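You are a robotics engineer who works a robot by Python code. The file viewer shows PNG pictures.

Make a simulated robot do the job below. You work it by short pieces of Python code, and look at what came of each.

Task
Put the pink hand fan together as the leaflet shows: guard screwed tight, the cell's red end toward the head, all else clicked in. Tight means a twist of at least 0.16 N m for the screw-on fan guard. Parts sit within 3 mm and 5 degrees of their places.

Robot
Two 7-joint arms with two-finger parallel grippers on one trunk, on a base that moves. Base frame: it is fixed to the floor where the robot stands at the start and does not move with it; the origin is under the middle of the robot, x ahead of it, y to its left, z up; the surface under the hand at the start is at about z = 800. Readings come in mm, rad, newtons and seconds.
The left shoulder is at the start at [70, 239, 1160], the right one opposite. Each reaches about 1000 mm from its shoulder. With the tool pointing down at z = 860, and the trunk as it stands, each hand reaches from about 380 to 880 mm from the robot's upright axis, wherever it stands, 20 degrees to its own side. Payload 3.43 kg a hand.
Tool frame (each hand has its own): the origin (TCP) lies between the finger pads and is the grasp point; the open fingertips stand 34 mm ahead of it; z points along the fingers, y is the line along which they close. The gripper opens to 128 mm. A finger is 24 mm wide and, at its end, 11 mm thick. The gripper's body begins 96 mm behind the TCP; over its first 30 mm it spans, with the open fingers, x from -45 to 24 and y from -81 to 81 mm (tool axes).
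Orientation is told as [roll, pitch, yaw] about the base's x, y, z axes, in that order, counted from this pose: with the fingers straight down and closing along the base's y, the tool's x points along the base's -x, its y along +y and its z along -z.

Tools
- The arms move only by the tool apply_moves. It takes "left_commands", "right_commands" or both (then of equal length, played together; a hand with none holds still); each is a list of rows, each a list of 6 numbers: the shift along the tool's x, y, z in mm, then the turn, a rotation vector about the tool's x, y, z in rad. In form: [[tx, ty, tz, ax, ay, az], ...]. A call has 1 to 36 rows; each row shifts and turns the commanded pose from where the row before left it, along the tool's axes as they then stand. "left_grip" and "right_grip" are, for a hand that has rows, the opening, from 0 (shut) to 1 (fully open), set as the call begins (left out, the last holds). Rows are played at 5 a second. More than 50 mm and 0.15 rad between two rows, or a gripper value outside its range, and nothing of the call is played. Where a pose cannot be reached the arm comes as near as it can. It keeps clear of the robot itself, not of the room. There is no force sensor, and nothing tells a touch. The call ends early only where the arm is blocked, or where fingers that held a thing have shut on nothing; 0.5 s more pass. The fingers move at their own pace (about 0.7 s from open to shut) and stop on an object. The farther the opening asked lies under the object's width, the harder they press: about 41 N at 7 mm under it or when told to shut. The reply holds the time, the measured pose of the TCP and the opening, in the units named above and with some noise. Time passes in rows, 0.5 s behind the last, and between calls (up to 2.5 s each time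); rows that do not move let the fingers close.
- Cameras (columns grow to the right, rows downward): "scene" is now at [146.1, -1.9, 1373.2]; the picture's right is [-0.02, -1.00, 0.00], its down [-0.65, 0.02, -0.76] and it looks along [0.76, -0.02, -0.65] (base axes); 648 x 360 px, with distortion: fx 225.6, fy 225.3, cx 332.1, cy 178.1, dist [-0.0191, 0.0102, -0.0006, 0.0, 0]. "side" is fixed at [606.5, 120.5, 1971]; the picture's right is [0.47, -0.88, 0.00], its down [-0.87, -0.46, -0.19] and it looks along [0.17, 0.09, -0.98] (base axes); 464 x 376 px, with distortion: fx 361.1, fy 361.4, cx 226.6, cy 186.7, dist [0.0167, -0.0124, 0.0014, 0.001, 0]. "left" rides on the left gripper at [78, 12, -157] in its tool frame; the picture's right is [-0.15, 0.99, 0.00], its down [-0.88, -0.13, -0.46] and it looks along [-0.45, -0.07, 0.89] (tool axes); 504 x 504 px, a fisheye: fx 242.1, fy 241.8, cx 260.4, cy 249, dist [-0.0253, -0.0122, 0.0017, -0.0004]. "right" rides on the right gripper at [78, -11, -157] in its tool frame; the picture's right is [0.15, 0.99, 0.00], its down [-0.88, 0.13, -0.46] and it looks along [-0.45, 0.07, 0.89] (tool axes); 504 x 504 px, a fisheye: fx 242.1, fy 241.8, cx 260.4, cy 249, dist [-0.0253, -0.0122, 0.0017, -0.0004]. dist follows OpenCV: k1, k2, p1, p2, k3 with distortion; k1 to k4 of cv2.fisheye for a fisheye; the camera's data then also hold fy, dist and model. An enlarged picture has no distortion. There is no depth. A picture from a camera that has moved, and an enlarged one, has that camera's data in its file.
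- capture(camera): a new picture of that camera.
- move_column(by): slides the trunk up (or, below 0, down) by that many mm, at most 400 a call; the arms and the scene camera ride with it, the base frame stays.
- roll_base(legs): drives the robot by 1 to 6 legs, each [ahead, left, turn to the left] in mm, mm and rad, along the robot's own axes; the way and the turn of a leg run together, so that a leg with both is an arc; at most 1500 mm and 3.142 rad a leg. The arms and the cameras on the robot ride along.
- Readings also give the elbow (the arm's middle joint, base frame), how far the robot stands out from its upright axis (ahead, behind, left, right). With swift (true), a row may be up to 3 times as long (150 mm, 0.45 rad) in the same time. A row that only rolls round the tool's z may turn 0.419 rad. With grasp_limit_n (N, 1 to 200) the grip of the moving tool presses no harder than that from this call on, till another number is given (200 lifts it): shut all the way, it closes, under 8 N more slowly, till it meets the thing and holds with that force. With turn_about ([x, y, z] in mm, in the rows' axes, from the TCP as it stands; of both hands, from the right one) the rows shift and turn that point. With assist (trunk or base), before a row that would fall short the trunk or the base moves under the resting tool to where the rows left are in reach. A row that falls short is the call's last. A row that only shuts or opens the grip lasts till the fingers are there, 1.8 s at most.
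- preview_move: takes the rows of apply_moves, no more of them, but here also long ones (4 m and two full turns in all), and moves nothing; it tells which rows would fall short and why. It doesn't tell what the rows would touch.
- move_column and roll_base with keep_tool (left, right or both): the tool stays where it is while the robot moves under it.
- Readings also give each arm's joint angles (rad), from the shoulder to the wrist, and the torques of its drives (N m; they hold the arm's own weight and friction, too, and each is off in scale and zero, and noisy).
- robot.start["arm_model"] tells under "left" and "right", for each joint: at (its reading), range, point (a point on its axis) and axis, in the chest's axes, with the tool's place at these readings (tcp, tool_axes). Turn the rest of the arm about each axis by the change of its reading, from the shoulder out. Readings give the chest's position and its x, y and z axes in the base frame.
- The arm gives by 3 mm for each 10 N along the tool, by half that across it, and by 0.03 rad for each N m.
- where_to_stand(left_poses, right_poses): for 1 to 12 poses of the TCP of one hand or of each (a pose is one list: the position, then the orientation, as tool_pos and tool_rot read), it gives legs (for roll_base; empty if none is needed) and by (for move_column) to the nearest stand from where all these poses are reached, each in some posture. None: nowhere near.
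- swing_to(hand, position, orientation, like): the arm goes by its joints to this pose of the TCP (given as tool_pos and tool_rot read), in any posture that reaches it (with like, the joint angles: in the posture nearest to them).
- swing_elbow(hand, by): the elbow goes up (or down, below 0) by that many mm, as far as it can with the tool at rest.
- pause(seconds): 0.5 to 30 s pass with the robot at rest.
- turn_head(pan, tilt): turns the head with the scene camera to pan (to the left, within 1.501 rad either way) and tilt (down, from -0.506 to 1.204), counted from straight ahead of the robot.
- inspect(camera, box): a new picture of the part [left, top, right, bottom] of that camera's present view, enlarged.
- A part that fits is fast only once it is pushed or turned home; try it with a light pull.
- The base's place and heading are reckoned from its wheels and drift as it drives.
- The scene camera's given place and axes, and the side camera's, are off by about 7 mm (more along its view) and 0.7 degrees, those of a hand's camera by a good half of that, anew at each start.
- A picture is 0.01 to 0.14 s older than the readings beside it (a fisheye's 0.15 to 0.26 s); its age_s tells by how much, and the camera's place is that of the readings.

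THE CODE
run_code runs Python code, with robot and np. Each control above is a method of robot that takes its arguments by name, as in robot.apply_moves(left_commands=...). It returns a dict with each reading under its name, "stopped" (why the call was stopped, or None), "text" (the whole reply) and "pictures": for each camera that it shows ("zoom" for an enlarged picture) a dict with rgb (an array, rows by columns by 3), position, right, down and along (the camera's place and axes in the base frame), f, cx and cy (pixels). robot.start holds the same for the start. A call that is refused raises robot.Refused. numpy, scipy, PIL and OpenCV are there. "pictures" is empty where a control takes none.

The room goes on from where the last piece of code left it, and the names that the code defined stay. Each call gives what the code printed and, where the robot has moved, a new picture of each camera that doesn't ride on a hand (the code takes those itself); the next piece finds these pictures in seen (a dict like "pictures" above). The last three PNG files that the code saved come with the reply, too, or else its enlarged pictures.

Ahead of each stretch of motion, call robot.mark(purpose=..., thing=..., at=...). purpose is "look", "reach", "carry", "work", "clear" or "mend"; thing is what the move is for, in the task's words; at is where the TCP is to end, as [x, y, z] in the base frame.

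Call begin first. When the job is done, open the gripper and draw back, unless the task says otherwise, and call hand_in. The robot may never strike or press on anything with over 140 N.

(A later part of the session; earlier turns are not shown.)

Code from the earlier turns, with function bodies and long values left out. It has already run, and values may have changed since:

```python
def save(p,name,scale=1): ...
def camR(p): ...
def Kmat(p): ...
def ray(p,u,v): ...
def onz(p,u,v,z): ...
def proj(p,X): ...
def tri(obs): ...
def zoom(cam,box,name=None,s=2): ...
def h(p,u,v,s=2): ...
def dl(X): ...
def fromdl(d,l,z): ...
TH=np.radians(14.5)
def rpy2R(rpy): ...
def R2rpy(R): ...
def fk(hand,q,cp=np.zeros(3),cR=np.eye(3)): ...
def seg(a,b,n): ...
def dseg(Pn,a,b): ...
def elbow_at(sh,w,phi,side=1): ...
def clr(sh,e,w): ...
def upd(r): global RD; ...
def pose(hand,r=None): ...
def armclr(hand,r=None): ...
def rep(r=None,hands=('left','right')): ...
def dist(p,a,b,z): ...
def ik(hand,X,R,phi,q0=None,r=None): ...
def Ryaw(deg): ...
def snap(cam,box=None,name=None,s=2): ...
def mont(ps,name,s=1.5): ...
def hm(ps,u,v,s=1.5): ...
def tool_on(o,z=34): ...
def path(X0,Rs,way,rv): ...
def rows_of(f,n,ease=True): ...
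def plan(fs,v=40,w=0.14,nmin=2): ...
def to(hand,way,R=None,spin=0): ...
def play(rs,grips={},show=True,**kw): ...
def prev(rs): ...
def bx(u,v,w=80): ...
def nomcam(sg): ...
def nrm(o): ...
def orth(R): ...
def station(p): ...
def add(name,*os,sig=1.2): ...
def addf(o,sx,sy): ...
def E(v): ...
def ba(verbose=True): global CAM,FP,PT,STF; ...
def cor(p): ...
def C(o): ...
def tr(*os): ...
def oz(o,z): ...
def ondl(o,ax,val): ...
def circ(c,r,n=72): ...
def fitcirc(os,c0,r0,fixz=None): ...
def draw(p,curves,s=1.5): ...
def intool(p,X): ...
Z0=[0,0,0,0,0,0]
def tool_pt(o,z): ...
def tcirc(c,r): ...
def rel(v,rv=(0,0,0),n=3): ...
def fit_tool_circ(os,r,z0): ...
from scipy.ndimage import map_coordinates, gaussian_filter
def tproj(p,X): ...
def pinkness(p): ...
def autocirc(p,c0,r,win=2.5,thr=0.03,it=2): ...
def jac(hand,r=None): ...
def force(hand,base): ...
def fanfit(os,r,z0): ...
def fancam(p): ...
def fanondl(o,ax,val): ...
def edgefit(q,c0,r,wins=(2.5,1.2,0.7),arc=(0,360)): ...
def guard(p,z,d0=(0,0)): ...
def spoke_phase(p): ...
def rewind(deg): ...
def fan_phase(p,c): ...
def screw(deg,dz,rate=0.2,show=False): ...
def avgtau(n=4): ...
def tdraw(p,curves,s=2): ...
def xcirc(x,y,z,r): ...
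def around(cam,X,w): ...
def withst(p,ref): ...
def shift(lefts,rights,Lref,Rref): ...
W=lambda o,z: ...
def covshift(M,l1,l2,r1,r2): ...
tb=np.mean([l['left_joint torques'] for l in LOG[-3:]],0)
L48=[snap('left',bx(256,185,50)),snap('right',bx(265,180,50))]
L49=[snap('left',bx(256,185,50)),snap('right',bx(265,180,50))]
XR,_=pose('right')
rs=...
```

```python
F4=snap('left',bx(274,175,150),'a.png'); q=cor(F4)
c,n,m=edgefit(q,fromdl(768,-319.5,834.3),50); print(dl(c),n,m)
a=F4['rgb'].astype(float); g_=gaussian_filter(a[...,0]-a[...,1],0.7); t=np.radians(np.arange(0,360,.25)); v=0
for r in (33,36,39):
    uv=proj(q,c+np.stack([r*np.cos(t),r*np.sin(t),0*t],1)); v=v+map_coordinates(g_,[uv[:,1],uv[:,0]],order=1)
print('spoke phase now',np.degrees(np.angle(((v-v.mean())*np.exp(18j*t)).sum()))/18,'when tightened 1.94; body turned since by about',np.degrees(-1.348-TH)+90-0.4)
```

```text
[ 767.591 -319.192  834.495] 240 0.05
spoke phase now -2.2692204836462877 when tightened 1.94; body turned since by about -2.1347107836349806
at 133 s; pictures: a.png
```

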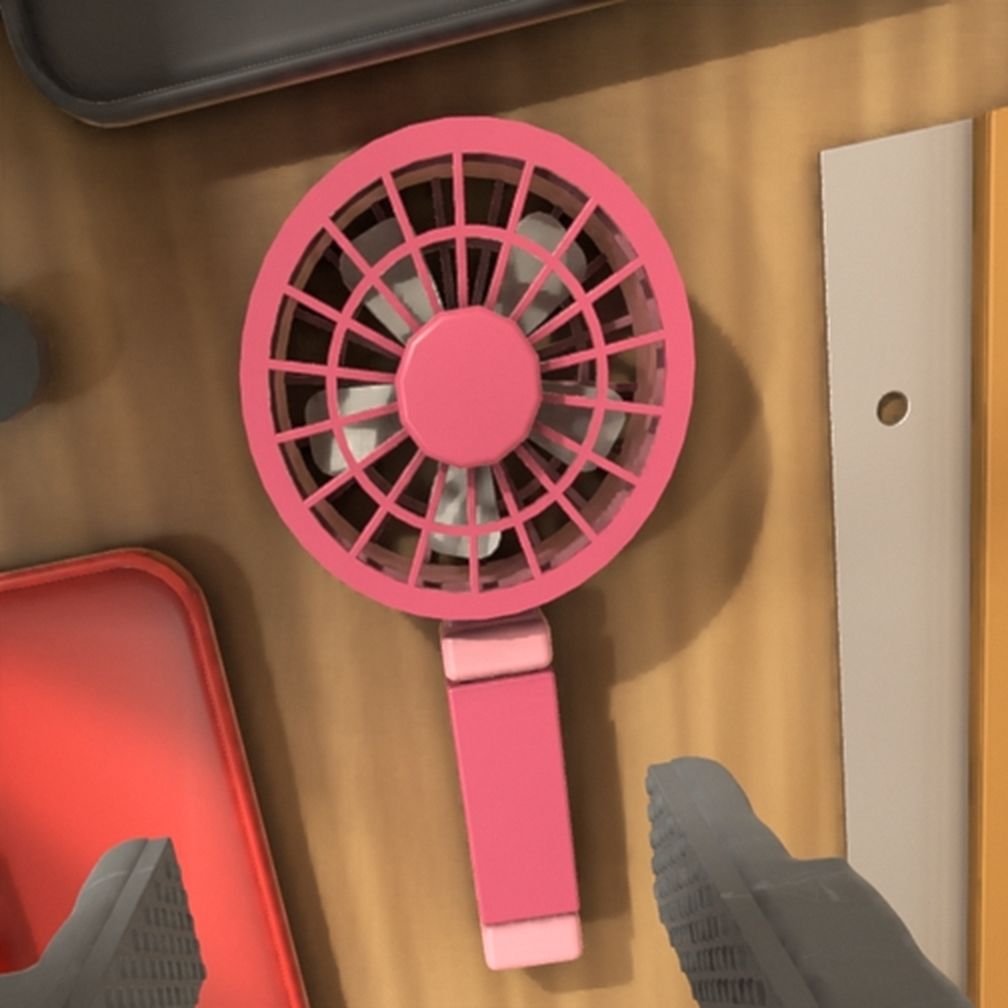

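Request:
hand_in()

```text
Handed in.
```

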